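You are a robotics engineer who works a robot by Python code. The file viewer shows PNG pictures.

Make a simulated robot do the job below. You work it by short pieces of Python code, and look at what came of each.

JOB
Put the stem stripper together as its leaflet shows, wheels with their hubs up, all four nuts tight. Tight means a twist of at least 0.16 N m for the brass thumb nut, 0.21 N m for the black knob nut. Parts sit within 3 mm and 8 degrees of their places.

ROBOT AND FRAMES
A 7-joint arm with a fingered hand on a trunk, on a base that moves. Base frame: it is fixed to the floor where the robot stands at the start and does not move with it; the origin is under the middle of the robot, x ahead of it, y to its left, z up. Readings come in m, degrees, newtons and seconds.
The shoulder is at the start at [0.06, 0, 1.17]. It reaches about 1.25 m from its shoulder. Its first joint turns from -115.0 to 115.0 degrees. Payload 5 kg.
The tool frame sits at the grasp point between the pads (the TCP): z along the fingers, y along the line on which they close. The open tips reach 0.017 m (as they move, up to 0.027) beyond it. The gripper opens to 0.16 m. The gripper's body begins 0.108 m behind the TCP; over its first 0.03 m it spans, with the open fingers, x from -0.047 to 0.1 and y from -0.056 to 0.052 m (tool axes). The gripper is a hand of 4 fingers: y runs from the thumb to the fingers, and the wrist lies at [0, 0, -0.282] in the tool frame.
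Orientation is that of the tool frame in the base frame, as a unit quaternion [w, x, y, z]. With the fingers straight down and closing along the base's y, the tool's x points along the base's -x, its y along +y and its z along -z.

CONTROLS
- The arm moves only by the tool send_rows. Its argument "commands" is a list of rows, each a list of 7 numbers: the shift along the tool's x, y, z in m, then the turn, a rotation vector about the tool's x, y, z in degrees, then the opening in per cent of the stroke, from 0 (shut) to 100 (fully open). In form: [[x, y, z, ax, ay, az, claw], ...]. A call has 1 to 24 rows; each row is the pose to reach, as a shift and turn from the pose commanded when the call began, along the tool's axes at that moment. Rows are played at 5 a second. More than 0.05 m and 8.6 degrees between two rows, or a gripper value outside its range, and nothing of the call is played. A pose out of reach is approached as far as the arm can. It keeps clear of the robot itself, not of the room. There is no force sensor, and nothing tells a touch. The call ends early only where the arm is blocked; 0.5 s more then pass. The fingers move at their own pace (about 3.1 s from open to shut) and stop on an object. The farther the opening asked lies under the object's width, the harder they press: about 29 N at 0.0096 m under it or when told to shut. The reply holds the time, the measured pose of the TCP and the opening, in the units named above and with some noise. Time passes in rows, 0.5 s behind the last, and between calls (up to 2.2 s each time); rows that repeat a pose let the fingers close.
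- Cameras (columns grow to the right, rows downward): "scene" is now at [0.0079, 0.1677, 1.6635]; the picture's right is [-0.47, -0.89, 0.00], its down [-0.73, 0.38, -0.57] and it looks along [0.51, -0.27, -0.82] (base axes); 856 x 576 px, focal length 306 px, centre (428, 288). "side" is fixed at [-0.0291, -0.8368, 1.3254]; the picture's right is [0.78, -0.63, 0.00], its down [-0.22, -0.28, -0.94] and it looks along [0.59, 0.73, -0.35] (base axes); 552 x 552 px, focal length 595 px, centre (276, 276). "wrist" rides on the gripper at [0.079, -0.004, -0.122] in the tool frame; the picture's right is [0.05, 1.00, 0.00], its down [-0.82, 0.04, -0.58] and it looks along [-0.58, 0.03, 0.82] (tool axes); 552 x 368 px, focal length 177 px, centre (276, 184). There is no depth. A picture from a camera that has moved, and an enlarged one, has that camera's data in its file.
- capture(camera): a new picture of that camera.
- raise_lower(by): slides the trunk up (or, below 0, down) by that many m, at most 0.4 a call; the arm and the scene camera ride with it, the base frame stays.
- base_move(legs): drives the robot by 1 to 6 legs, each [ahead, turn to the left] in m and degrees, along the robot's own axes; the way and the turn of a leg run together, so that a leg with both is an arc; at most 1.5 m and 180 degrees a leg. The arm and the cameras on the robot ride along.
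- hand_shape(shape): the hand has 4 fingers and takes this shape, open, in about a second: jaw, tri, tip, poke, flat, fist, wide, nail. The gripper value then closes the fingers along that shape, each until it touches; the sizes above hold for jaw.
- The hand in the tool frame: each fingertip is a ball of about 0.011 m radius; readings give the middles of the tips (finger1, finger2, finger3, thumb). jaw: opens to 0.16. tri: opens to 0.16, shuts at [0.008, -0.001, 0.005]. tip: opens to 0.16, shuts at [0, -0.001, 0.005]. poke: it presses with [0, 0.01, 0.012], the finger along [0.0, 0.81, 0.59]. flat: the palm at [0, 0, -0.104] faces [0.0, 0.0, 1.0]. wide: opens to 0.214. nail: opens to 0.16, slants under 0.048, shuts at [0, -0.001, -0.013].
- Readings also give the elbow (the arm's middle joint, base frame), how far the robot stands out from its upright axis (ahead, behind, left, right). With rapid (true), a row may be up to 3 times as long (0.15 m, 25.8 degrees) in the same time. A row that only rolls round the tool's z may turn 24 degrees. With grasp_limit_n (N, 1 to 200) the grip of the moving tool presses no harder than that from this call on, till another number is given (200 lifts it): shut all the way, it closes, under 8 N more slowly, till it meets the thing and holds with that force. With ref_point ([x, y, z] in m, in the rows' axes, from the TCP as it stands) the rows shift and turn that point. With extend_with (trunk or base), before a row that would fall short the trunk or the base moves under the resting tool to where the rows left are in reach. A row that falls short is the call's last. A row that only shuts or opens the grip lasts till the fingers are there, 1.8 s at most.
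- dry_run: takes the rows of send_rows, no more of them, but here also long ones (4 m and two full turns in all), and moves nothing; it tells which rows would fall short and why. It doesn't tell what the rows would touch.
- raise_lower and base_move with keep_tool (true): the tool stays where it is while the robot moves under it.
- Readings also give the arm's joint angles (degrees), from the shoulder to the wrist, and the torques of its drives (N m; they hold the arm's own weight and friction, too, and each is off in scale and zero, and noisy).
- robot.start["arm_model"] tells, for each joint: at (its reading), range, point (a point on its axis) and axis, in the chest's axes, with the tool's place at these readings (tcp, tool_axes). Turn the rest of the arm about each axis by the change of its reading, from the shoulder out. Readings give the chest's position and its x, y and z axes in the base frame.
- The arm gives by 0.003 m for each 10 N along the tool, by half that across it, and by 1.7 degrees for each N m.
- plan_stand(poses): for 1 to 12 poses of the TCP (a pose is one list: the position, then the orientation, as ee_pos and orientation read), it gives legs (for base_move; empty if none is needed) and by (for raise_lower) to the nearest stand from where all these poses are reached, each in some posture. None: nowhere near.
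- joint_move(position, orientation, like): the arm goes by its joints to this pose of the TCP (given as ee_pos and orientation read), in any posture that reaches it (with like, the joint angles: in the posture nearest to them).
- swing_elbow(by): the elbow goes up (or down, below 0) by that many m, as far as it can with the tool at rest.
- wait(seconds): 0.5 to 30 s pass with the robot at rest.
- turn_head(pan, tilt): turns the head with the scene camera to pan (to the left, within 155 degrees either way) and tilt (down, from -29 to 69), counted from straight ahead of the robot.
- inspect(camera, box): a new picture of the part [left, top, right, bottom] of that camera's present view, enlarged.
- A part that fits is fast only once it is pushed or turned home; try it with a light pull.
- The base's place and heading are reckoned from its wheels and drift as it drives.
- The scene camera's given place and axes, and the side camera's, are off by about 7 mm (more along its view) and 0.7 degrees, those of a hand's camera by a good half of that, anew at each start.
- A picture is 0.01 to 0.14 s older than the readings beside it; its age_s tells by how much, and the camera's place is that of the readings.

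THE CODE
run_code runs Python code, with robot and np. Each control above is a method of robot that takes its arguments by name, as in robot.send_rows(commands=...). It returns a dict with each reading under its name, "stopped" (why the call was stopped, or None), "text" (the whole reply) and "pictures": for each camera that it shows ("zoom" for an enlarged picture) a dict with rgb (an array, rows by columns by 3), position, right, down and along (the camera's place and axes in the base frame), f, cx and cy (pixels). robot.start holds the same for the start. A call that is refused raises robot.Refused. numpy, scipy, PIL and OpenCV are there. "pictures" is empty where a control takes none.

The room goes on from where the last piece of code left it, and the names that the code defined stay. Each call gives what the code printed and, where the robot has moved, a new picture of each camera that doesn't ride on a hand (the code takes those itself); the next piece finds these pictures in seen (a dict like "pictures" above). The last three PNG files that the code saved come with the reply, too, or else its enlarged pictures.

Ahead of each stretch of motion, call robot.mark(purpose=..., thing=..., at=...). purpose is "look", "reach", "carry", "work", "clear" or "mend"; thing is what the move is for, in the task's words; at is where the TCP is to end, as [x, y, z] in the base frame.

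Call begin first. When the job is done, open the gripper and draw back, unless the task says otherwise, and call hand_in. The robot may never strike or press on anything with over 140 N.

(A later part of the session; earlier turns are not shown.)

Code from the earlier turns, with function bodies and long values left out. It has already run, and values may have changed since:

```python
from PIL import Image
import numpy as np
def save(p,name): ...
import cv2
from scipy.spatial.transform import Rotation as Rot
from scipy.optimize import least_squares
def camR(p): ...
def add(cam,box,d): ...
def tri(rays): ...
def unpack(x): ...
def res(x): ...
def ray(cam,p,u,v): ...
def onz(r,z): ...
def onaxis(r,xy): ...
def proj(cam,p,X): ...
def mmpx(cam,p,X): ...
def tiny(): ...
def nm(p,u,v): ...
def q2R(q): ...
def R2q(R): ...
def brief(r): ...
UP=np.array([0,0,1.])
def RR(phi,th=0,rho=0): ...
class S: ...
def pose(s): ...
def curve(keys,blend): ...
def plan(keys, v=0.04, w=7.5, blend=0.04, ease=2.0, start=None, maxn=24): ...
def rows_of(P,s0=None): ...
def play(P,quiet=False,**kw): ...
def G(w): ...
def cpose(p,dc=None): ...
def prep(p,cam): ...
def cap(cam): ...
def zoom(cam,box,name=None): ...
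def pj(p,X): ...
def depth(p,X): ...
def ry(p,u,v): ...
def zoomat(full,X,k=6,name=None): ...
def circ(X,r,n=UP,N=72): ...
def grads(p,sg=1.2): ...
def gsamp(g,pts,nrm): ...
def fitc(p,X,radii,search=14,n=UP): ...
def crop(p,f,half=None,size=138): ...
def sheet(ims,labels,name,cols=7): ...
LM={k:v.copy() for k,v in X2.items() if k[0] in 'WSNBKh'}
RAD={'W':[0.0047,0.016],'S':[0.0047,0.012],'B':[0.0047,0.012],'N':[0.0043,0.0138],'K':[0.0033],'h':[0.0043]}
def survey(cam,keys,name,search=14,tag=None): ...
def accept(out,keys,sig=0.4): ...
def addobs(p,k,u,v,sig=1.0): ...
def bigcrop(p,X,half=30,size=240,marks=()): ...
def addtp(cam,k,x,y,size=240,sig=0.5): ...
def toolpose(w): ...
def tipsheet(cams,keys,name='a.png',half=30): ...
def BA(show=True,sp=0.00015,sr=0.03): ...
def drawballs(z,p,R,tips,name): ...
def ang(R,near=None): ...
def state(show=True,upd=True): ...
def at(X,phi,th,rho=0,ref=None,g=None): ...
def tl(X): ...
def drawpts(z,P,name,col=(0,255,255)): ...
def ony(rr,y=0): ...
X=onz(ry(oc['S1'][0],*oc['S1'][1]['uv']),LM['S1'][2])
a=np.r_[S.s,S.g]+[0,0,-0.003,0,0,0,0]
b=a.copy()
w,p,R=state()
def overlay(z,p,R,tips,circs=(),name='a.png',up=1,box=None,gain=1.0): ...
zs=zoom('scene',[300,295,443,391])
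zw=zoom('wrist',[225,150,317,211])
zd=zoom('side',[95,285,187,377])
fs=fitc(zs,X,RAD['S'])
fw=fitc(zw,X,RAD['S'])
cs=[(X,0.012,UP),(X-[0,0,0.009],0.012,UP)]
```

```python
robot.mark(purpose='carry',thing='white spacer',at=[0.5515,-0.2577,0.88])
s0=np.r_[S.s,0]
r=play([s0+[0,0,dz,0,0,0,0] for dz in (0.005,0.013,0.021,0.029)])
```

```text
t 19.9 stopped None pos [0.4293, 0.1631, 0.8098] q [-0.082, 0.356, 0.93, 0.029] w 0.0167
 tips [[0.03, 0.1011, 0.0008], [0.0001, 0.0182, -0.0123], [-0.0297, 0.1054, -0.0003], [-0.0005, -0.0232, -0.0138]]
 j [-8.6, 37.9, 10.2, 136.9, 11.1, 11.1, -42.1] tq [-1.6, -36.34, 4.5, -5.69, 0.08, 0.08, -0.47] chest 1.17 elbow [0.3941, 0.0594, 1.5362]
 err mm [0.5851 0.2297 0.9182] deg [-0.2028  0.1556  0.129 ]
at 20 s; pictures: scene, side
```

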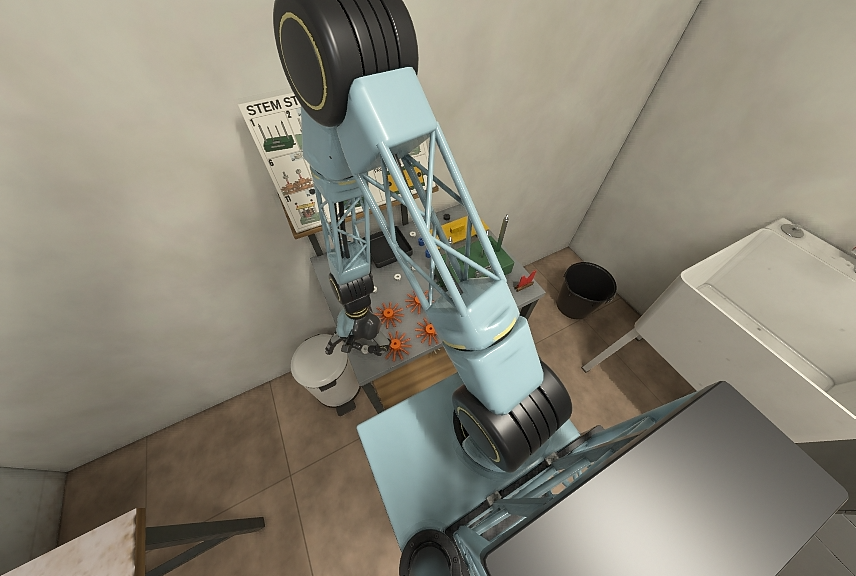

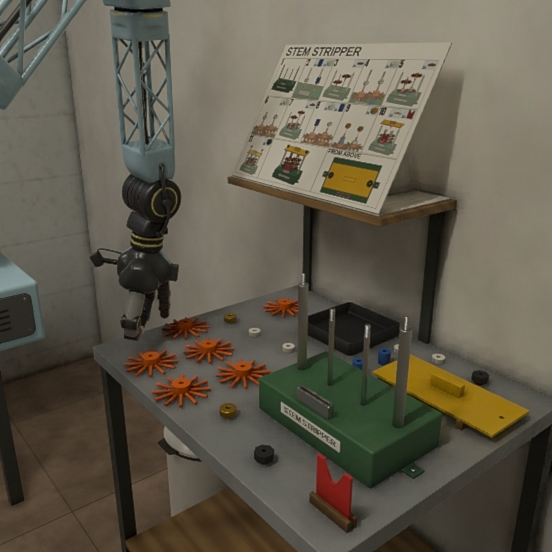

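```python
w,p,R=state()
zw=zoom('wrist',[225,150,317,211],'a.png')
zd=zoom('side',[95,275,187,367],'b.png')
zs=zoom('scene',[300,295,443,391],'c.png')
```

```text
tool [0.429  0.1614 0.8089] [137.99  -9.79   0.12] err mm [ 0.31 -1.44  0.06] deg [-0.23 -0.07  0.01]
at 20 s; pictures: a.png, b.png, c.png
```

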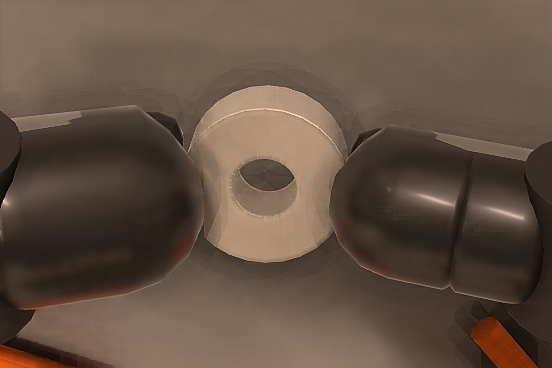

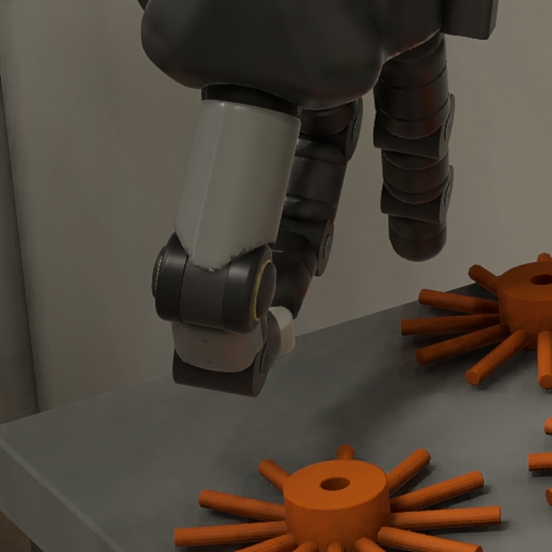

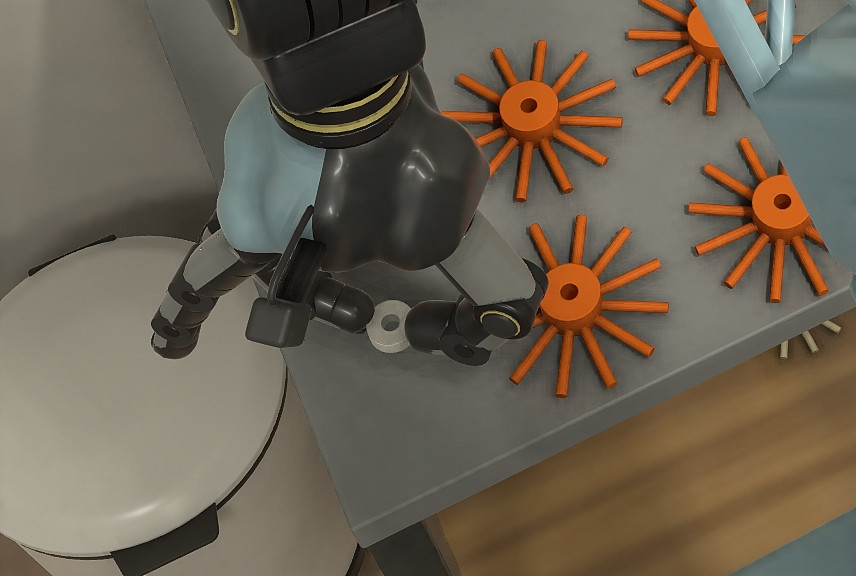

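```python
save(w,'a.png');print(S.r['text'])
for t in [[0.03,0.09,0.006],[0.03,0.07,0.006],[0.03,0.05,0.006]]: print(pj(w,p+R@np.array(t)),pj(zs,p+R@np.array(t)))
d=robot.dry_run(commands=[[0,0,0,0,0,0,0]]);print(d['text']);
print([tl(np.array(x)) for x in d['fingertips at the last pose, as now bent (base frame)']])
```

```text
time: 19.9
ee_pos: [0.4293, 0.1631, 0.8098]
orientation: [-0.082, 0.356, 0.93, 0.029]
grip_width: 0.0167
shape: nail
fingertips: [[0.03, 0.1011, 0.0008], [0.0001, 0.0182, -0.0123], [-0.0297, 0.1054, -0.0003], [-0.0005, -0.0232, -0.0138]]
joint angles: [-8.6, 37.9, 10.2, 136.9, 11.1, 11.1, -42.1]
joint torques: [-1.6, -36.34, 4.5, -5.69, 0.08, 0.08, -0.47]
elbow: [0.3941, 0.0594, 1.5362]
joints allow a turn about the tool's z of: [270.0, -210.0]
trunk travel left (down, up): [-0.525, 0.465]
robot x, y, heading: [-0.0046, -0.0021, -0.1]
stands out: [0.538, 0.31, 0.35, 0.35]
chest position: [-0.0, 0.0, 1.17]
chest axes: [[1.0, 0.0, 0.0], [0.0, 1.0, -0.0002], [0.0, 0.0002, 1.0]]
head pan, tilt: [-27.7, 55.2]
[377.7642 145.9507] [203.3973 345.4343]
[354.556 144.982] [240.5367 354.5576]
[331.149  144.0051] [277.916  363.7398]
every row is in reach
fingertips at the last pose, as now bent (base frame): [[0.474, 0.258, 0.812], [0.442, 0.175, 0.82], [0.521, 0.221, 0.803], [0.415, 0.144, 0.822]]
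[array([0.0313, 0.1019, 0.0021]), array([ 0.0013,  0.0187, -0.011 ]), array([-0.0291,  0.1058,  0.0008]), array([ 0.001 , -0.0224, -0.013 ])]
at 20 s; pictures: scene, side, a.png
```

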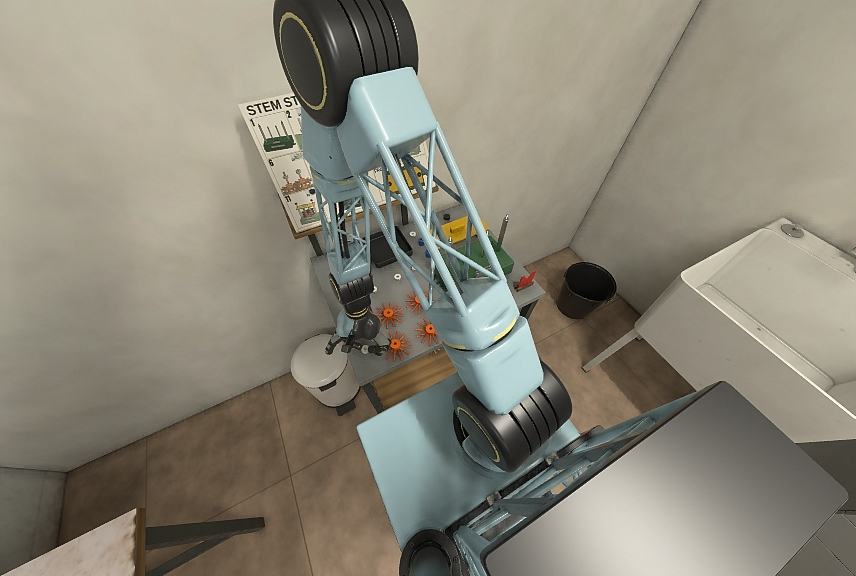

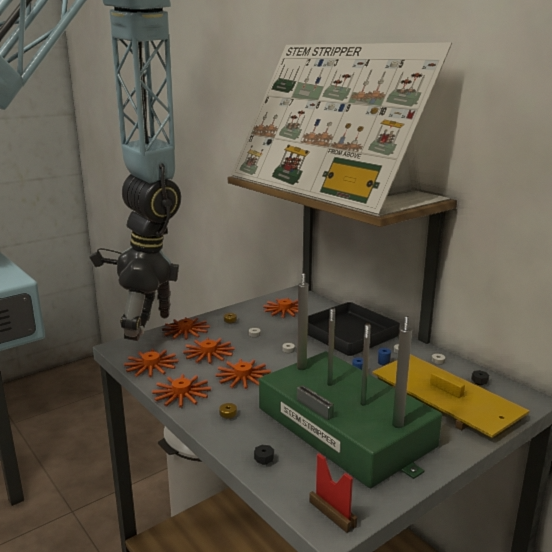

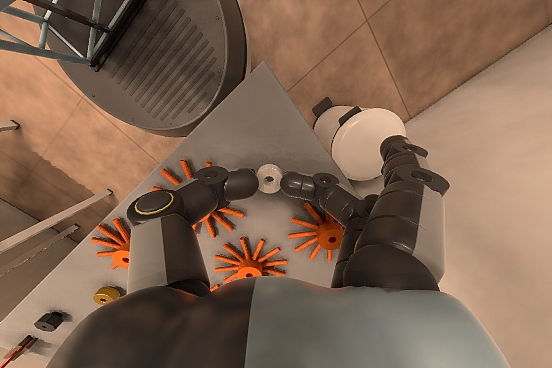

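```python
fw=fitc(zw,p+R@np.array([0,-0.001,-0.011]),RAD['S']);fs=fitc(zs,p+R@np.array([0,-0.001,-0.011]),RAD['S'])
Xh,e=tri([ry(zw,*fw['uv']),ry(zs,*fs['uv'])]);HP=tl(Xh);print(HP,e,fw['s'],fw['q'],fs['q'])
S.ep=np.zeros(3);S.eR=np.eye(3)
P=plan([[0.44,0.13,0.93,130,-10,0,0],[0.50,-0.08,1.045,105,-10,0,0],at(LM['shL']+[0,0,0.072],90,-10,ref=HP)],blend=0.12,ease=3)
print(len(P));print(robot.dry_run(commands=rows_of(P))['text'])
r=play(P)
```

```text
[ 0.0037 -0.0011 -0.0133] [np.float64(0.000505448379201552), np.float64(0.0005054483792016567)] [0.9546 0.9964] 0.5277777777777778 0.7152777777777778
17
every row is in reach
fingertips at the last pose, as now bent (base frame): [[0.653, -0.229, 1.034], [0.57, -0.261, 1.042], [0.657, -0.289, 1.025], [0.529, -0.262, 1.044]]
t 23.8 stopped None pos [0.5519, -0.2589, 1.03] q [-0.06, 0.704, 0.705, 0.064] w 0.0168
 tips [[0.0301, 0.0994, 0.0013], [0.0001, 0.0182, -0.0123], [-0.0302, 0.1029, 0.0011], [-0.0005, -0.0232, -0.0138]]
 j [23.3, 23.1, -10.7, 114.2, 16.8, 49.8, -44.9] tq [-2.24, -36.22, 1.32, -14.1, 0.3, -0.03, -0.38] chest 1.1703 elbow [0.2713, -0.1001, 1.6137]
 err mm [-0.6648  0.198  -0.4255] deg [ 0.0588 -0.3299  0.0525]
at 24 s; pictures: scene, side
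```

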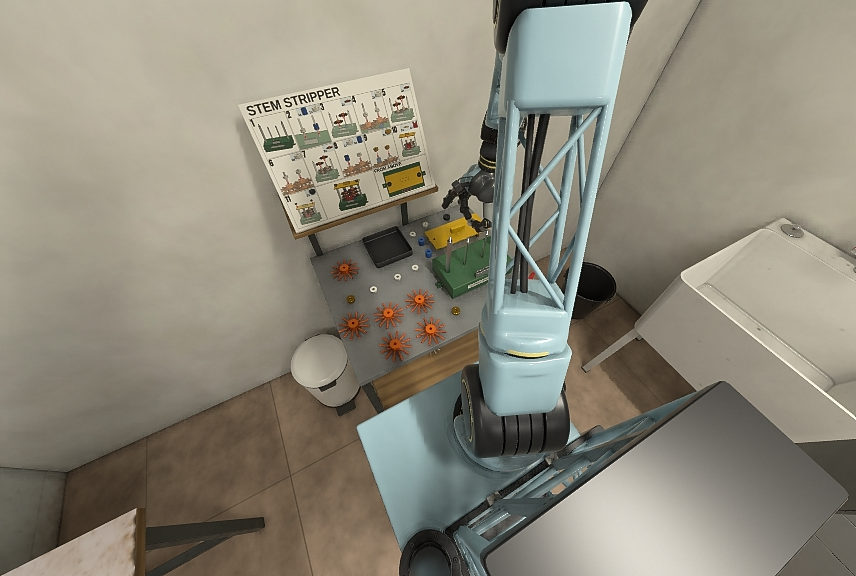

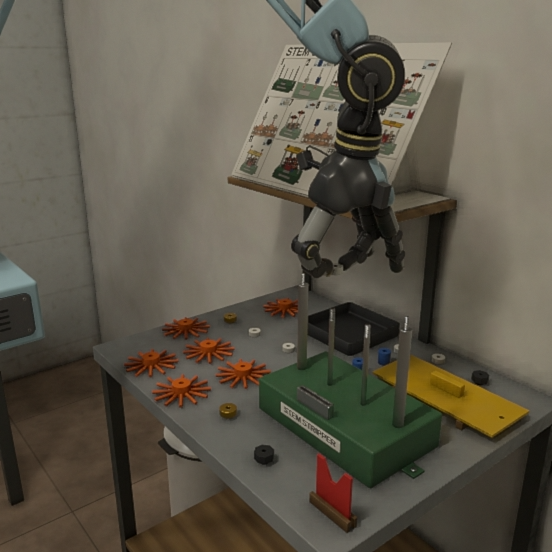

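```python
w,p,R=state();save(w,'a.png')
tipsheet(['wrist'],['poL','shL','shR','poR'],'b.png',half=45)
zd=zoomat(cap('side'),LM['shL']+[0,0,0.04],name='c.png')
```

```text
tool [ 0.5508 -0.2592  1.0308] [ 89.96 -10.1   -0.23] err mm [-1.73 -0.15  0.33] deg [ 0.1  -0.23 -0.08]
at 24 s; pictures: a.png, b.png, c.png
```

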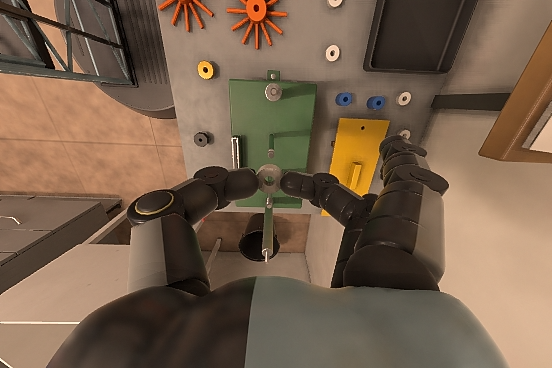

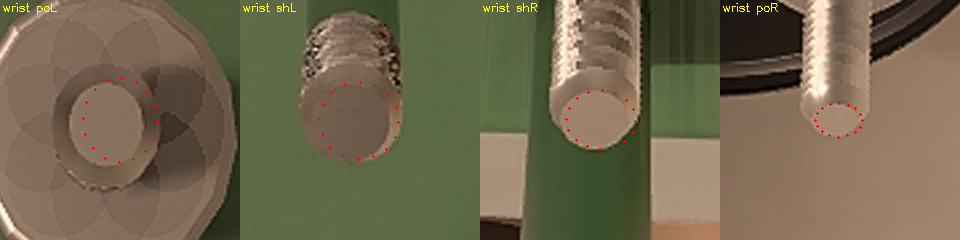

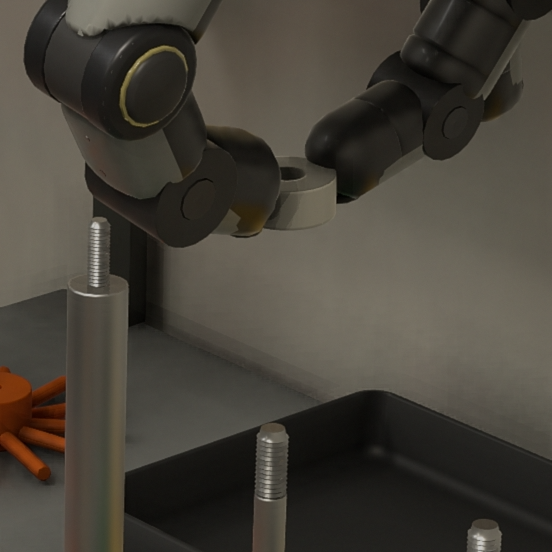

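```python
for a in [('wrist','poL',106,124),('wrist','shL',111,122),('wrist','shR',116,120),('wrist','poR',118,120)]: addtp(*a,sig=0.6)
oc=survey('wrist',['W3','N2','K1','S3','S4','S5','B1','B2','hL'],'a.png',20)
accept(oc,[k for k in oc if oc[k][1]['q']>0.7],0.5)
ob=survey('scene',['K2','S5','S6','hL','B1','W5','W6'],'b.png',8)
accept(ob,[k for k in ob if ob[k][1]['q']>0.8],0.4)
BA(2,sp=0.0004,sr=0.08)
DIM={'S':(0.012,0.0046,0.009),'B':(0.012,0.0046,0.024),'W':(0.016,0.0046,0.019),'N':(0.0138,0.0042,0.010),'K':(0.0,0.00305,0.013)}
def nvec(a): return Rot.from_rotvec([a[0],a[1],0]).apply(UP)
def fitpart(pics,X,kind,a0=(0,0),balls=(),search=16,name=None,freetilt=True):
    ro,ri,h=DIM[kind];X=np.array(X,float);a=np.array(a0,float);gs=[grads(p) for p in pics];N=90
    def model(p,X,n):
        o,_=cpose(p);P=[];
        for c,rr in [(X,ro),(X,ri),(X-n*h,ro),(X-n*h,ri)]: P.append(circ(c,max(rr,1e-4),n,N))
        return np.array(P)
    def visible(p,P,X,n):
        o,_=cpose(p);V=np.ones(P.shape[:2],bool)
        V[2]=((P[2]-(X-n*h))*(o-P[2])).sum(1)>0.15*ro*np.linalg.norm(o-X)*0.3
        d=o-P[3];t=h/(d@n);V[3]=np.linalg.norm(P[3]+d*t[:,None]-X,axis=1)<ri*0.93
        if kind in 'WK': V[2]=False
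        if kind=='K': V[0]=False
        for c,rb in balls:
            d=o-P;L=np.linalg.norm(d,axis=-1,keepdims=True);d=d/L;t=((c-P)*d).sum(-1);ds=np.linalg.norm(c-P-d*t[...,None],axis=-1)
            V&=~((ds<rb)&(t>-0.006))
        return V
    def normals(e):
        t=np.roll(e,-1,1)-np.roll(e,1,1);nn=np.stack([t[...,1],-t[...,0]],-1);return nn/np.linalg.norm(nn,axis=-1,keepdims=True)
    D=[]
    for p,g in zip(pics,gs):
        n=nvec(a);P=model(p,X,n);V=visible(p,P,X,n);e=pj(p,P);nn=normals(e);V[2:]=False
        sh=np.mgrid[-search:search+1,-search:search+1].reshape(2,-1).T.astype(float)
        D.append(sh[np.sqrt(gsamp(g,sh[:,None,:]+e[V][None],nn[V][None])).mean(1).argmax()])
    D=np.array(D);sc=np.zeros((len(pics),2))
    for rg in [6,4,3,2.5]:
        n=nvec(a);M=[]
        for i,(p,g) in enumerate(zip(pics,gs)):
            P=model(p,X,n);V=visible(p,P,X,n);e=pj(p,P);nn=normals(e);o=np.arange(-rg,rg+.01,0.125);b=e+D[i]
            Gv=gsamp(g,b[V][:,None,:]+nn[V][:,None,:]*o[None,:,None],nn[V][:,None,:]);k=Gv.argmax(1)
            wt=np.minimum(Gv.max(1)/4,1)*((k>0)&(k<len(o)-1));M.append((V,b[V]+nn[V]*o[k][:,None],nn[V],wt))
        def f(x):
            r=[x[:2]/(0.3 if freetilt else 1e-4)]
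            for i,p in enumerate(pics):
                V,q,nn,wt=M[i];y=x[2+4*i:6+4*i];P=model(p,X,nvec(x[:2]));e=pj(p,P);c=pj(p,X);e=c+(e-c)*(1+y[2])+y[:2]
                bias=np.broadcast_to(np.array([0,1,0,1])[:,None],V.shape)[V]*y[3]
                r+=[(((e[V]-q)*nn).sum(1)+bias)*wt/0.5,[y[2]/0.02,y[3]/1.0]]
            return np.concatenate(r)
        s=least_squares(f,np.r_[a,np.c_[D,sc].ravel()],loss='cauchy',f_scale=1.5,x_scale=np.r_[0.01,0.01,[1,1,0.01,1]*len(pics)])
        a=s.x[:2];Y=s.x[2:].reshape(-1,4);D=Y[:,:2];sc=Y[:,2:]
    uv=[pj(p,X)+d for p,d in zip(pics,D)];n=nvec(a)
    if name:
        ims=[]
        for i,p in enumerate(pics):
            P=model(p,X,n);V=visible(p,P,X,n);c=pj(p,X);e=c+(pj(p,P)-c)*(1+sc[i,0])+D[i];half=np.abs(e-uv[i]).max()*1.25;size=320;k=size/2/half
            Mx=np.array([[k,0,size/2-k*uv[i][0]+(k-1)/2],[0,k,size/2-k*uv[i][1]+(k-1)/2]]);im=cv2.warpAffine(p['rgb'],Mx,(size,size),flags=cv2.INTER_CUBIC)
            im=(255*(im/255.)**0.75).astype('uint8')
            for q in e[V][::3]: x=(q-uv[i])*k+size/2;cv2.circle(im,(int(x[0]),int(x[1])),1,(255,0,0) if kind!='W' else (0,255,255),-1)
            ims.append(im)
        sheet(ims,[p['cam'] for p in pics],name)
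    return dict(uv=uv,n=n,a=a,sc=sc,D=D,inl=(np.abs(s.fun)<2).mean())
def ballsof(p,R):
    T=np.array(S.r['fingertips']);B=[]
    for i,rb,sg in [(1,0.0125,1),(3,0.0145,-1)]:
        for t in (0,0.008,0.016,0.024): B.append((p+R@(T[i]+t*np.array([0,sg*0.85,-0.5])),rb))
    return B
Xh=p+R@np.array([0.0005,-0.001,-0.011])
zw=zoomat(w,Xh);zd=zoomat(cap('side'),Xh)
F=fitpart([zw,zd],Xh,'S',balls=ballsof(p,R),name='c.png');print(F,np.degrees(F['a']))
Xh,e=tri([ry(zw,*F['uv'][0]),ry(zd,*F['uv'][1])]);print(Xh,e,tl(Xh),Xh-LM['shL'])
```

```text
cost 16.7855483449657 300
scene [ 0.71 -3.45 -0.97  0.14 -0.25  0.28] +- [1.02 0.89 0.98 0.06 0.07 0.08]
side [ 1.63 -4.99 -5.04  0.09  0.2   0.06] +- [1.26 0.78 1.33 0.02 0.06 0.03]
wrist [  3.8    1.84 -15.85  -0.29   0.12   0.58] +- [0.49 0.44 0.64 0.05 0.06 0.07]
B1 [ 0.691  -0.1903  0.8062] [0.72 0.63 0.89]
B2 [ 0.7569 -0.194   0.8062] [0.79 0.68 0.89]
K2 [ 0.8323 -0.3507  0.7993] [0.99 0.85 0.9 ]
N1 [0.6353 0.1393 0.7961] [0.56 0.57 0.89]
N2 [ 0.4275 -0.153   0.7961] [0.5  0.48 0.89]
S1 [0.4307 0.1649 0.7912] [0.41 0.48 0.89]
S2 [0.6384 0.0552 0.7911] [0.57 0.54 0.89]
S3 [ 0.6486 -0.0419  0.7911] [0.6  0.55 0.89]
S6 [ 0.8412 -0.2556  0.7911] [0.95 0.79 0.9 ]
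W1 [0.5383 0.1638 0.8011] [0.47 0.52 0.88]
W2 [0.5212 0.0487 0.8011] [0.46 0.47 0.88]
W3 [ 0.5209 -0.0656  0.8011] [0.5  0.48 0.88]
W4 [0.4102 0.0746 0.8012] [0.4  0.44 0.88]
W5 [ 0.4044 -0.046   0.8012] [0.43 0.44 0.88]
W6 [0.7706 0.1147 0.8011] [0.72 0.67 0.88]
hR [ 0.7398 -0.4482  0.8   ] [0.97 0.87 0.9 ]
K1 [ 0.402  -0.2799  0.7993] [0.6  0.58 0.9 ]
S4 [ 0.6573 -0.1167  0.7911] [0.65 0.57 0.9 ]
hL [ 0.7412 -0.2421  0.8   ] [0.82 0.69 0.91]
S5 [ 0.8153 -0.184   0.7911] [0.88 0.73 0.9 ]
poL [ 0.5516 -0.1907  1.0083] [0.57 0.51 0.71]
shL [ 0.551  -0.2577  0.9723] [0.62 0.57 0.74]
shR [ 0.5506 -0.3297  0.9723] [0.68 0.64 0.74]
poR [ 0.5502 -0.3966  1.0083] [0.74 0.71 0.72]
views [[-0.02 -0.03 -0.    0.    0.    0.01]
 [ 0.02  0.16  0.01 -0.02  0.   -0.  ]
 [-0.07  0.14 -0.08 -0.06 -0.06 -0.05]
 [ 0.15 -0.48  0.48  0.09  0.09 -0.01]
 [ 0.08 -0.08  0.06 -0.02  0.03  0.09]
 [-0.08  0.15 -0.45  0.01 -0.04  0.  ]]
{'uv': [array([277.6934, 179.4543]), array([273.7359, 281.6321])], 'n': array([-0.0406, -0.0014,  0.9992]), 'a': array([ 0.0014, -0.0406]), 'sc': array([[0.0052, 0.244 ],
       [0.0178, 0.3901]]), 'D': array([[-0.3775, -7.0365],
       [-1.7361,  2.702 ]]), 'inl': np.float64(0.8726708074534162)} [ 0.0792 -2.3259]
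[ 0.5498 -0.26    1.0408] [np.float64(8.110475138035068e-05), np.float64(8.110475138016429e-05)] [ 0.001 -0.001 -0.01 ] [-0.0013 -0.0024  0.0684]
at 24 s; pictures: a.png, b.png, c.png
```

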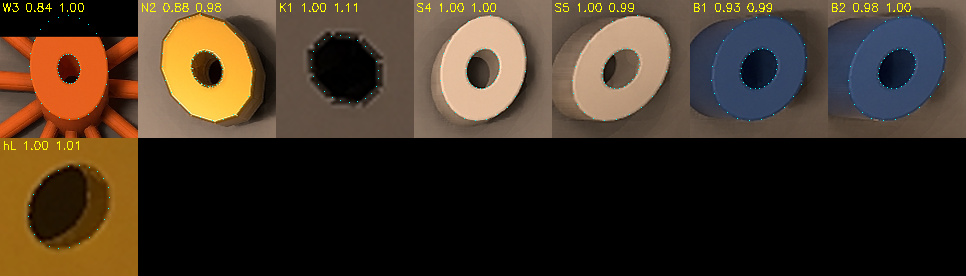

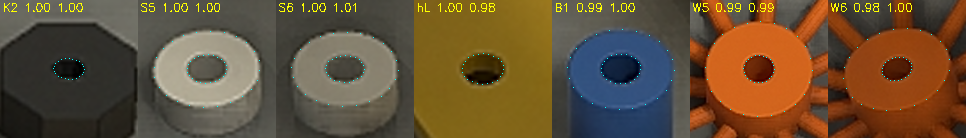

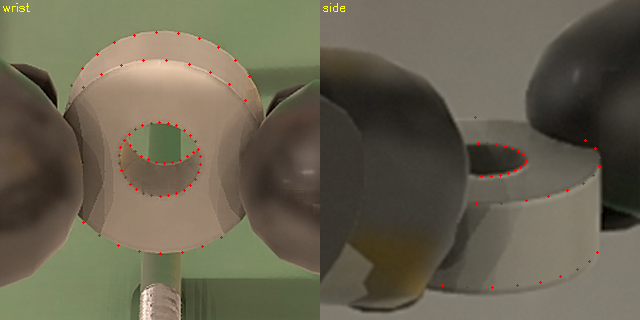

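```python
class H: pass
H.p=tl(Xh);H.n=R.T@F['n'];H.kind='S'
def heldang(phi):
    f=lambda a:(RR(phi,a[0],a[1])@H.n)[:2]
    return least_squares(f,[0,0]).x
def hp(Xtop,phi,g=None):
    th,rho=heldang(phi);return at(Xtop,phi,th,rho,ref=H.p,g=g)
print(heldang(90))
r=play(plan([hp(LM['shL']+[0,0,0.03],90),hp(LM['shL']+[0,0,0.009+0.004],90)],v=0.014,blend=0.01,ease=2.5))
```

```text
[-10.0117   2.1329]
t 25.6 stopped None pos [0.5532, -0.2568, 0.9741] q [-0.074, 0.703, 0.706, 0.046] w 0.0168
 tips [[0.0301, 0.0994, 0.0013], [0.0001, 0.0182, -0.0123], [-0.0302, 0.1029, 0.0011], [-0.0005, -0.0232, -0.0138]]
 j [22.9, 28.5, -10.1, 114.2, 16.5, 46.0, -44.8] tq [-1.68, -39.14, 1.55, -12.86, 0.41, 0.0, -0.47] chest 1.1703 elbow [0.3136, -0.1149, 1.5931]
 err mm [-0.2317 -0.0657 -0.8424] deg [-0.1739 -0.0881 -0.0079]
at 26 s; pictures: scene, side
```

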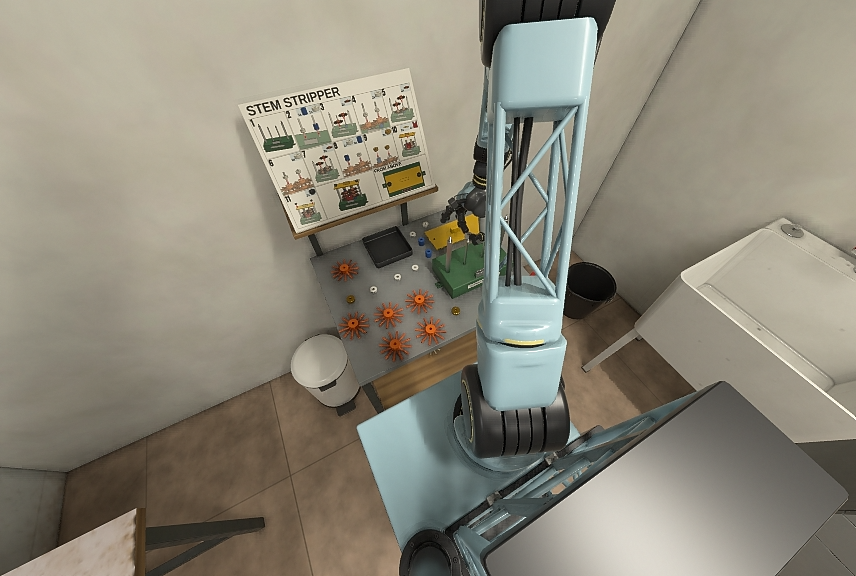

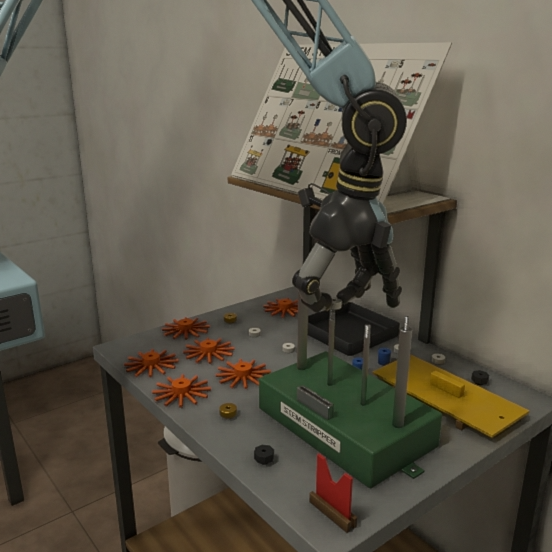

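```python
def check(tgt,name='a.png',usescene=False,upd=True):
    global w,p,R
    w,p,R=state();Xh=p+R@H.p;n=R@H.n;h=DIM[H.kind][2]
    pics=[zoomat(w,Xh),zoomat(cap('side'),Xh)]+([zoomat(cap('scene'),Xh)] if usescene else [])
    F=fitpart(pics,Xh,H.kind,a0=(-n[1],n[0]),balls=ballsof(p,R),name='t.png')
    X,e=tri([ry(z,*u) for z,u in zip(pics,F['uv'])]);n=F['n'];Xb=X-n*h
    print('top',X,'miss',np.round(np.array(e)*1000,2),'in tool',tl(X),'tilt',np.round(np.degrees(F['a']),1),'sc',F['sc'][:,0],'inl %.2f'%F['inl'])
    print('bottom - target mm',np.round((Xb-tgt)*1000,2))
    if upd: H.p=tl(X);H.n=R.T@n
    A=np.array(Image.open('t.png'));ims=[A[:,320*i:320*i+320] for i in range(len(pics))]
    for z in pics[:2]:
        half=0.02*z['f']/depth(z,X);im,uv,k=bigcrop(z,(Xb+tgt)/2,half=half,size=320);im=(255*(im/255.)**0.75).astype('uint8')
        for q in pj(z,circ(tgt,0.003,N=20)): x=(q-uv)*k+160;cv2.circle(im,(int(x[0]),int(x[1])),1,(0,255,0),-1)
        ims.append(im)
    sheet(ims,['']*len(ims),name,len(pics) if len(pics)==2 else 3);import os;os.remove('t.png')
    return X,n
X,n=check(LM['shL'])
```

```text
tool [ 0.5523 -0.2579  0.9733] [90.   -9.75  2.24] err mm [-1.12 -1.12 -1.6 ] deg [-0.16 -0.12 -0.06]
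top [ 0.5518 -0.2578  0.9853] miss [0.23 0.23] in tool [ 0.0021 -0.0009 -0.0118] tilt [-0.8 -0. ] sc [0.005  0.0146] inl 0.82
bottom - target mm [ 0.79 -0.25  4.01]
at 26 s; pictures: a.png
```

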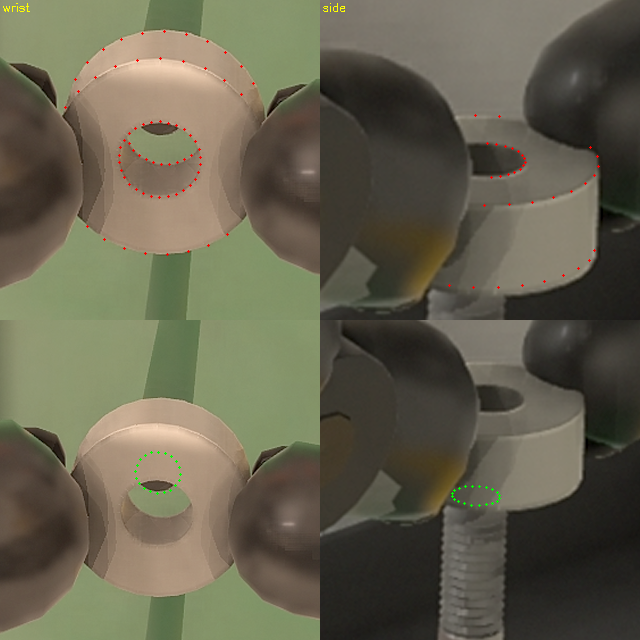

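```python
s0=np.r_[S.s,0]+[-0.0009,0.0001,0,0,0,0,0]
r=play([s0+[0,0,-dz,0,0,0,0] for dz in (0.001,0.004,0.008,0.013,0.019,0.026)])
```

```text
t 27.3 stopped None pos [0.5527, -0.2562, 0.9471] q [-0.074, 0.703, 0.706, 0.046] w 0.0168
 tips [[0.0301, 0.0994, 0.0013], [0.0001, 0.0182, -0.0123], [-0.0302, 0.1029, 0.0011], [-0.0005, -0.0232, -0.0138]]
 j [22.6, 30.8, -10.5, 114.8, 18.1, 43.5, -46.4] tq [-2.3, -39.41, 1.26, -12.31, 0.37, -0.01, -0.47] chest 1.1702 elbow [0.3236, -0.1165, 1.5816]
 err mm [ 0.1683  0.4343 -1.8424] deg [-0.1739 -0.0881 -0.0079]
at 27 s; pictures: scene, side
```

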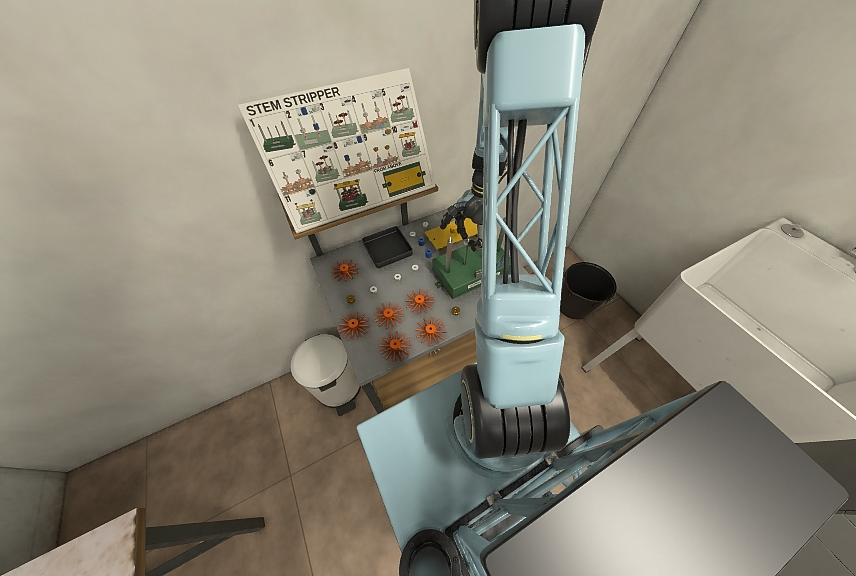

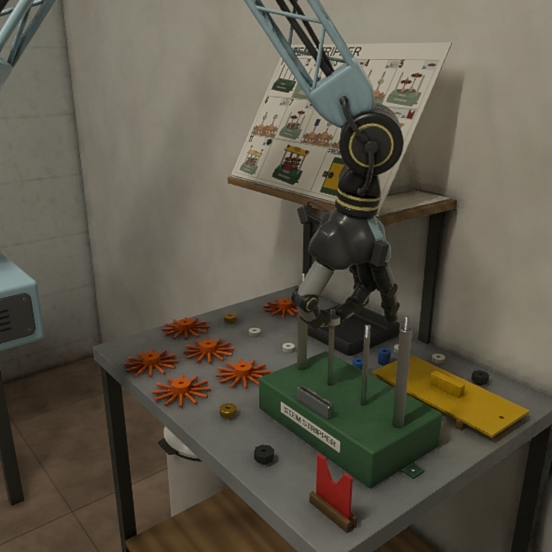

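```python
X,n=check(LM['shL'],upd=False)
zoom('side',[270,160,430,400],'b.png')
```

```text
tool [ 0.5519 -0.2569  0.9486] [89.99 -9.83  2.26] err mm [-0.58 -0.23 -0.38] deg [-0.08 -0.1  -0.07]
top [ 0.5512 -0.2575  0.9587] miss [0.02 0.02] in tool [ 0.0011 -0.0011 -0.01  ] tilt [ 0.5 -1.3] sc [-0.0054  0.0209] inl 0.76
bottom - target mm [  0.34   0.23 -22.66]
at 27 s; pictures: a.png, b.png
```

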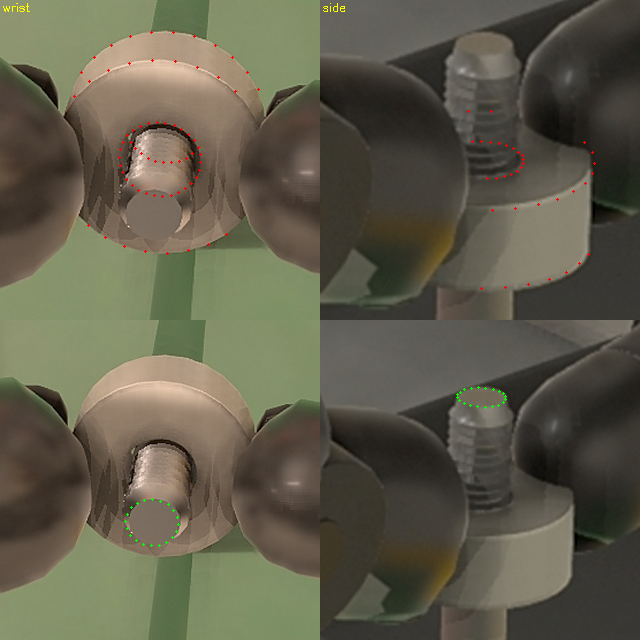

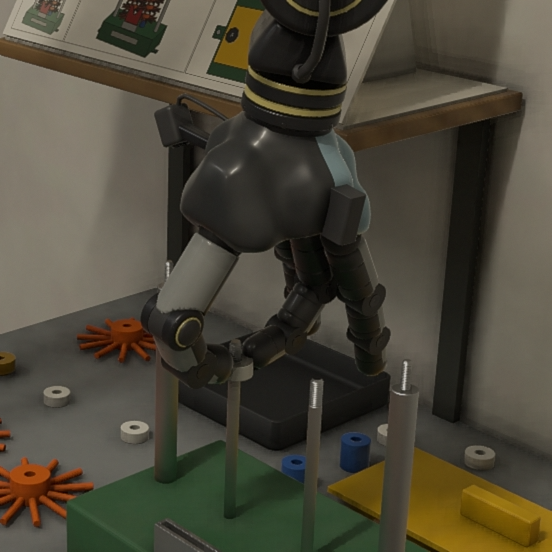

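```python
ZT=LM['S3'][2]-0.009;ZB=ZT+0.060
zs=zoom('scene',[350,190,493,286],'a.png')
zs2=zoom('scene',[280,160,470,288],'b.png')
```

```text
at 27 s; pictures: a.png, b.png
```

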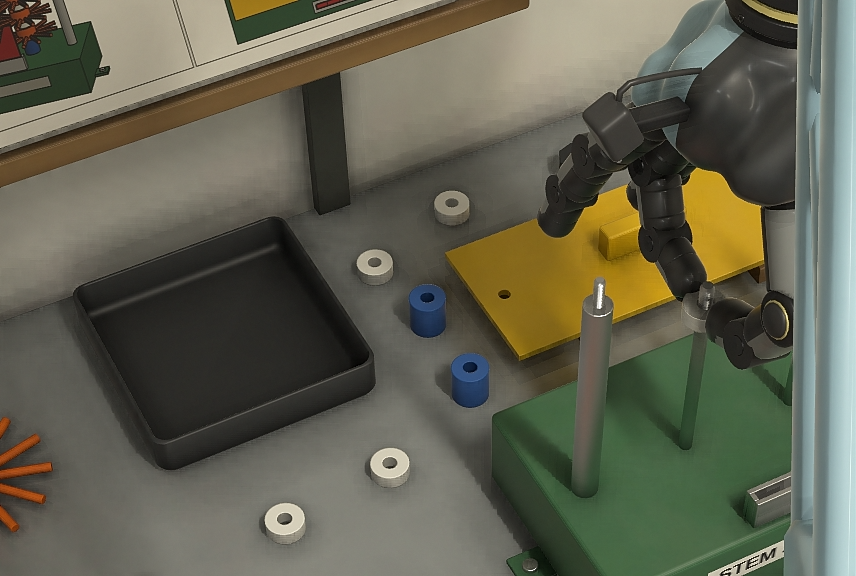

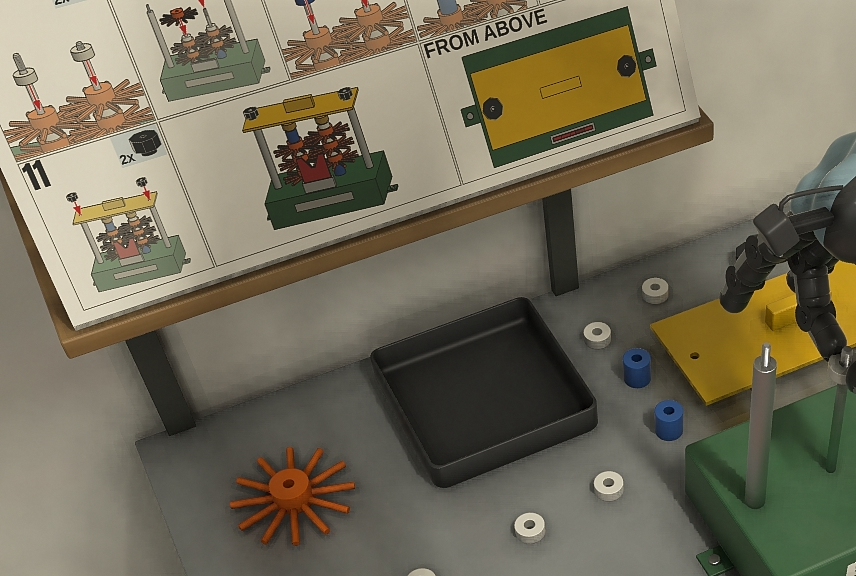

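```python
fl=onz(ry(zs,166,472),ZT);fr=onz(ry(zs,378,388),ZT);ht=onaxis(ry(zs,158,443),fl)[2]
print('tray',fl,fr,ht,onz(ry(zs,72,290),ht),onz(ry(zs,281,213),ht))
print('shelf post R',onz(ry(zs,320,215),ZT),onz(ry(zs,351,204),ZT),'L',onz(ry(zs2,169,435),ZT),onz(ry(zs2,195,427),ZT))
print('table back',onz(ry(zs2,135,442),ZT),onz(ry(zs,570,117),ZT))
a=zoom('side',[225,165,465,405]);a2=zoom('side',[228,30,458,230])
X,e=tri([ry(a,358,122),ry(zs2,713,123)]);print('shelf FR',X,e);print('FL',onz(ry(zs2,63,344),X[2]),'BR',onz(ry(a,534,82),X[2]),'bot',onaxis(ry(a,358,140),X))
print('leaf',onz(ry(zs2,77,326),X[2]+0.003),onz(ry(zs2,700,118),X[2]+0.003))
print('base BL',onz(ry(zs,493,413),ZB),'plate',onz(ry(zs,445,253),LM['hL'][2]),onz(ry(zs,519,357),LM['hL'][2]))
a=zoom('side',[275,365,367,457]);print('foot',onaxis(ry(a,329,117),LM['shL']),ZB)
a=zoom('side',[355,365,447,457]);print(onz(ry(a,104,530),ZB),onz(ry(a,522,292),ZB))
a=cap('side');print('table',onz(ry(a,93,347),ZT),onz(ry(a,330,552),ZT),onz(ry(a,551,420),ZT))
tiny()
s0=np.r_[S.s,0];s1=s0.copy();s1[2]=0.883
r=play(plan([s1],v=0.018,ease=2))
```

```text
tray [0.7228 0.0054 0.7821] [ 0.7224 -0.1404  0.7821] 0.8104949103651683 [0.8676 0.0065 0.8105] [ 0.8682 -0.1417  0.8105]
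shelf post R [ 0.8822 -0.1747  0.7821] [ 0.8818 -0.1982  0.7821] L [0.8858 0.1857 0.7821] [0.8842 0.1636 0.7821]
table back [0.8918 0.2133 0.7821] [ 0.8879 -0.3756  0.7821]
shelf FR [ 0.6868 -0.2233  1.0817] [np.float64(0.00012233602953789995), np.float64(0.0001223360295376935)]
FL [0.6878 0.2142 1.0817] BR [ 0.8854 -0.2288  1.0817] bot [ 0.6874 -0.224   1.0688]
leaf [0.6952 0.203  1.0847] [ 0.6919 -0.2161  1.0847]
base BL [ 0.6247 -0.1707  0.8421] plate [ 0.7929 -0.2255  0.8   ] [ 0.6891 -0.2243  0.8   ]
foot [ 0.5512 -0.2578  0.8412] 0.8421356490631016
[ 0.4738 -0.4181  0.8421] [ 0.6203 -0.4196  0.8421]
table [0.3536 0.2126 0.7821] [ 0.3596 -0.4604  0.7821] [ 0.8205 -0.4885  0.7821]
t 29.0 stopped None pos [0.5535, -0.2559, 0.882] q [-0.075, 0.702, 0.706, 0.046] w 0.0098
 tips [[0.0304, 0.1053, -0.001], [0.0004, 0.0115, -0.0137], [-0.0293, 0.1079, -0.002], [0.0004, -0.019, -0.0155]]
 j [24.4, 37.0, -8.3, 115.1, 20.2, 37.2, -48.7] tq [-1.62, -42.19, 1.26, -10.71, 0.2, 0.13, -0.42] chest 1.1702 elbow [0.3612, -0.1431, 1.5406]
 err mm [ 0.9683  0.7343 -1.    ] deg [-0.0848 -0.0125  0.0784]
at 29 s; pictures: scene, side, t.png
```

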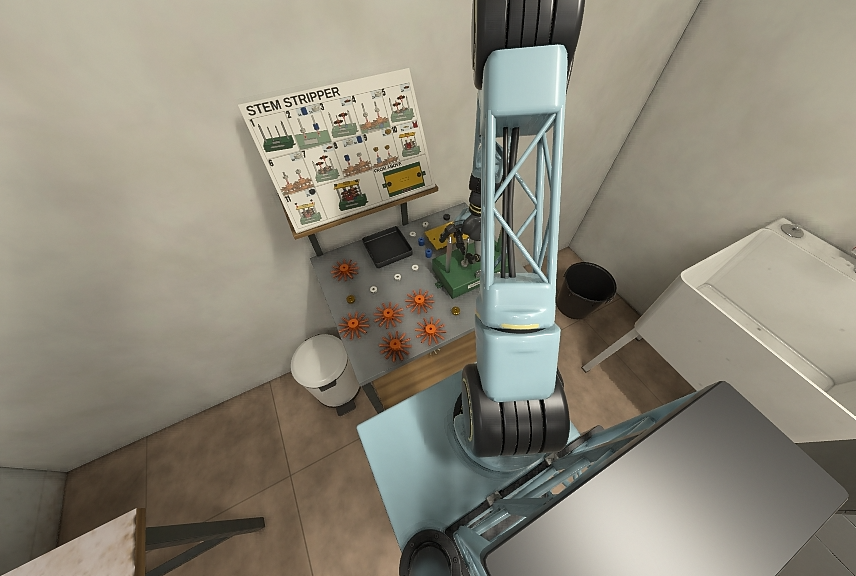

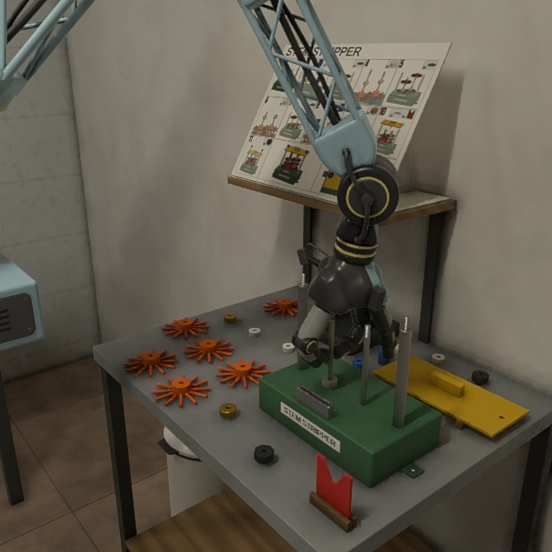

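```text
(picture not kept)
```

```python
w,p,R=state()
zoom('side',[280,240,440,400],'a.png');save(w,'b.png');zoom('scene',[400,195,543,291],'c.png')
```

```text
tool [ 0.5517 -0.256   0.8826] [90.05 -9.86  2.32] err mm [-0.87  0.65 -0.37] deg [-0.05 -0.04 -0.  ]
at 29 s; pictures: a.png, b.png, c.png
```

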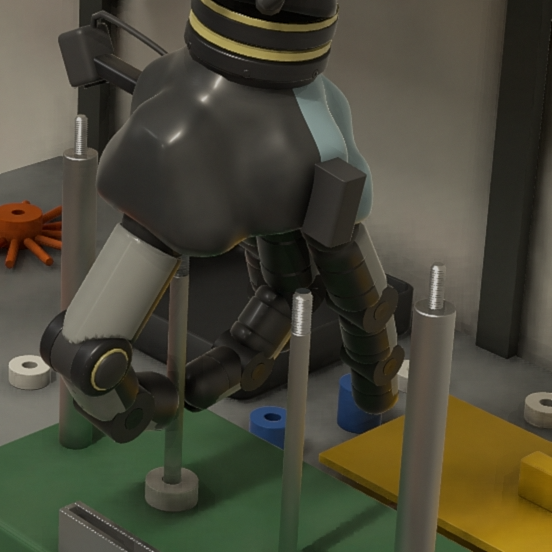

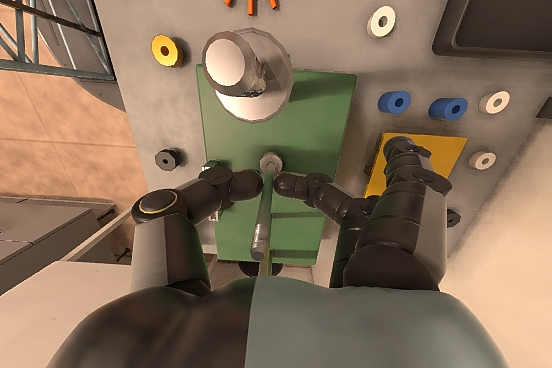

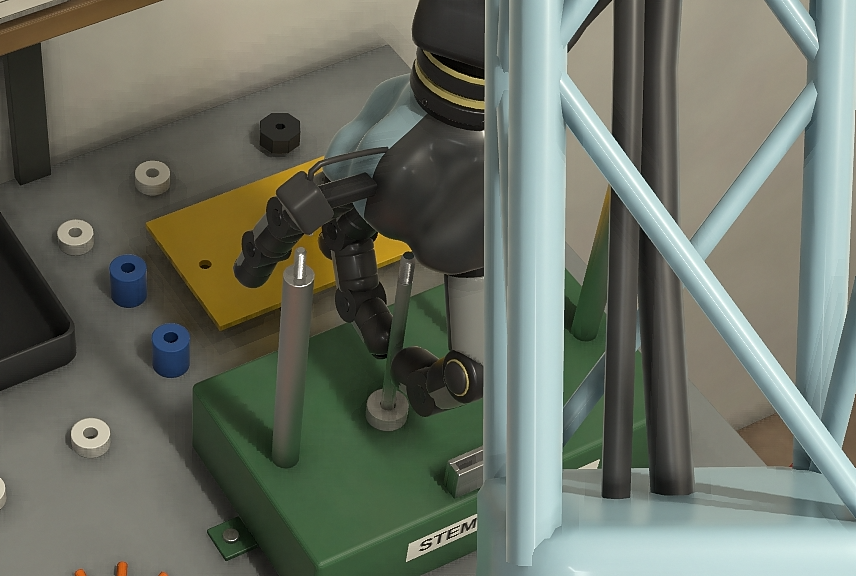

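```python
za=zoom('scene',[400,195,543,291]);zb=zoom('side',[280,240,440,400])
for n,a,b in [('th mid',(459,379),(160,200)),('th dist',(417,398),(210,173)),('f2 dist',(345,305),(320,177))]:
    X,e=tri([ry(za,*a),ry(w,*b)]);print(n,tl(X),e[0])
for n,b in [('th mid',(111,369)),('th dist',(129,420)),('f2 dist',(253,372)),('f2 mid',(290,318)),('f3 mid',(382,311)),('f3 dist',(390,368))]:
    o,d=ry(zb,*b);o=R.T@(o-p);d=R.T@d;x=-0.017 if n[1]!='3' else -0.045;print(n,o+d*(x-o[0])/d[0])
ZB=0.8413
def sd_box(P,lo,hi):
    q=np.maximum(np.array(lo)-P,P-np.array(hi));return np.linalg.norm(np.maximum(q,0),axis=-1)+np.minimum(q.max(-1),0)
def sd_cyl(P,c,r,z0,z1):
    q=np.stack([np.linalg.norm(P[...,:2]-np.array(c[:2]),axis=-1)-r,np.maximum(z0-P[...,2],P[...,2]-z1)],-1);return np.linalg.norm(np.maximum(q,0),axis=-1)+np.minimum(q.max(-1),0)
def sd_leaf(P):
    u=np.array([0.151,0,0.261]);L=np.linalg.norm(u);u/=L;n=np.array([u[2],0,-u[0]]);Q=P-np.array([0.692,0,1.085])
    return sd_box(np.stack([Q@u,Q[...,1],Q@n],-1),[0,-0.219,0],[L,0.205,0.008])
FIX={'base':lambda P:sd_box(P,[0.474,-0.42,ZT],[0.625,-0.17,ZB]),'tabL':lambda P:sd_box(P,[0.54,-0.171,ZT],[0.565,-0.145,ZT+0.006]),
'slot':lambda P:sd_box(P,[0.481,-0.328,ZB],[0.494,-0.258,ZB+0.022]),
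'shelf':lambda P:sd_box(P,[0.686,-0.229,1.068],[0.886,0.215,1.083]),'leaf':sd_leaf,
'spR':lambda P:sd_box(P,[0.881,-0.199,ZT],[0.905,-0.174,1.07]),'spL':lambda P:sd_box(P,[0.883,0.163,ZT],[0.905,0.187,1.07]),'wall':lambda P:0.905-P[...,0],
'tray':lambda P:np.maximum(sd_box(P,[0.722,-0.142,ZT],[0.869,0.007,ZT+0.029]),-sd_box(P,[0.727,-0.137,ZT+0.004],[0.864,0.002,ZT+0.3])),
'plate':lambda P:np.minimum(sd_box(P,[0.687,-0.466,ZT],[0.793,-0.224,0.800]),sd_box(P,[0.732,-0.378,0.8],[0.749,-0.312,0.822])),
'blade':lambda P:sd_box(P,[0.385,-0.475,ZT],[0.415,-0.39,ZT+0.08])}
for k in ['shL','shR']: FIX[k]=lambda P,k=k:sd_cyl(P,LM[k],0.004,ZB,LM[k][2])
for k in ['poL','poR']: FIX[k]=lambda P,k=k:np.minimum(sd_cyl(P,LM[k],0.008,ZB,LM[k][2]-0.018),sd_cyl(P,LM[k],0.003,ZB,LM[k][2]))
PARTS={k:LM[k].copy() for k in LM if k[0] in 'WSBNK' and len(k)==2}
PARTS['S1']=np.r_[LM['shL'][:2],ZB+0.009]
PH={'S':0.009,'B':0.024,'W':0.019,'N':0.014,'K':0.017};PR={'S':0.012,'B':0.012,'W':0.016,'N':0.0142,'K':0.0152}
def sd_part(P,k):
    c=PARTS[k];d=sd_cyl(P,c,PR[k[0]],c[2]-PH[k[0]],c[2])
    if k[0]=='W': d=np.minimum(d,sd_cyl(P,c,0.051,c[2]-0.017,c[2]-0.011))
    return d
tiny()
```

```text
th mid [ 0.0141 -0.0656 -0.054 ] 0.0008570081716624327
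th dist [ 0.0167 -0.0445 -0.0236] 0.0006112547333651156
f2 dist [ 0.0114  0.0384 -0.0187] 0.0011130077252849016
th mid [-0.017  -0.0661 -0.0568]
th dist [-0.017  -0.0485 -0.0252]
f2 dist [-0.017   0.0275 -0.026 ]
f2 mid [-0.017   0.0447 -0.0498]
f3 mid [-0.045   0.0714 -0.0622]
f3 dist [-0.045   0.0895 -0.0261]
at 29 s; pictures: t.png
```

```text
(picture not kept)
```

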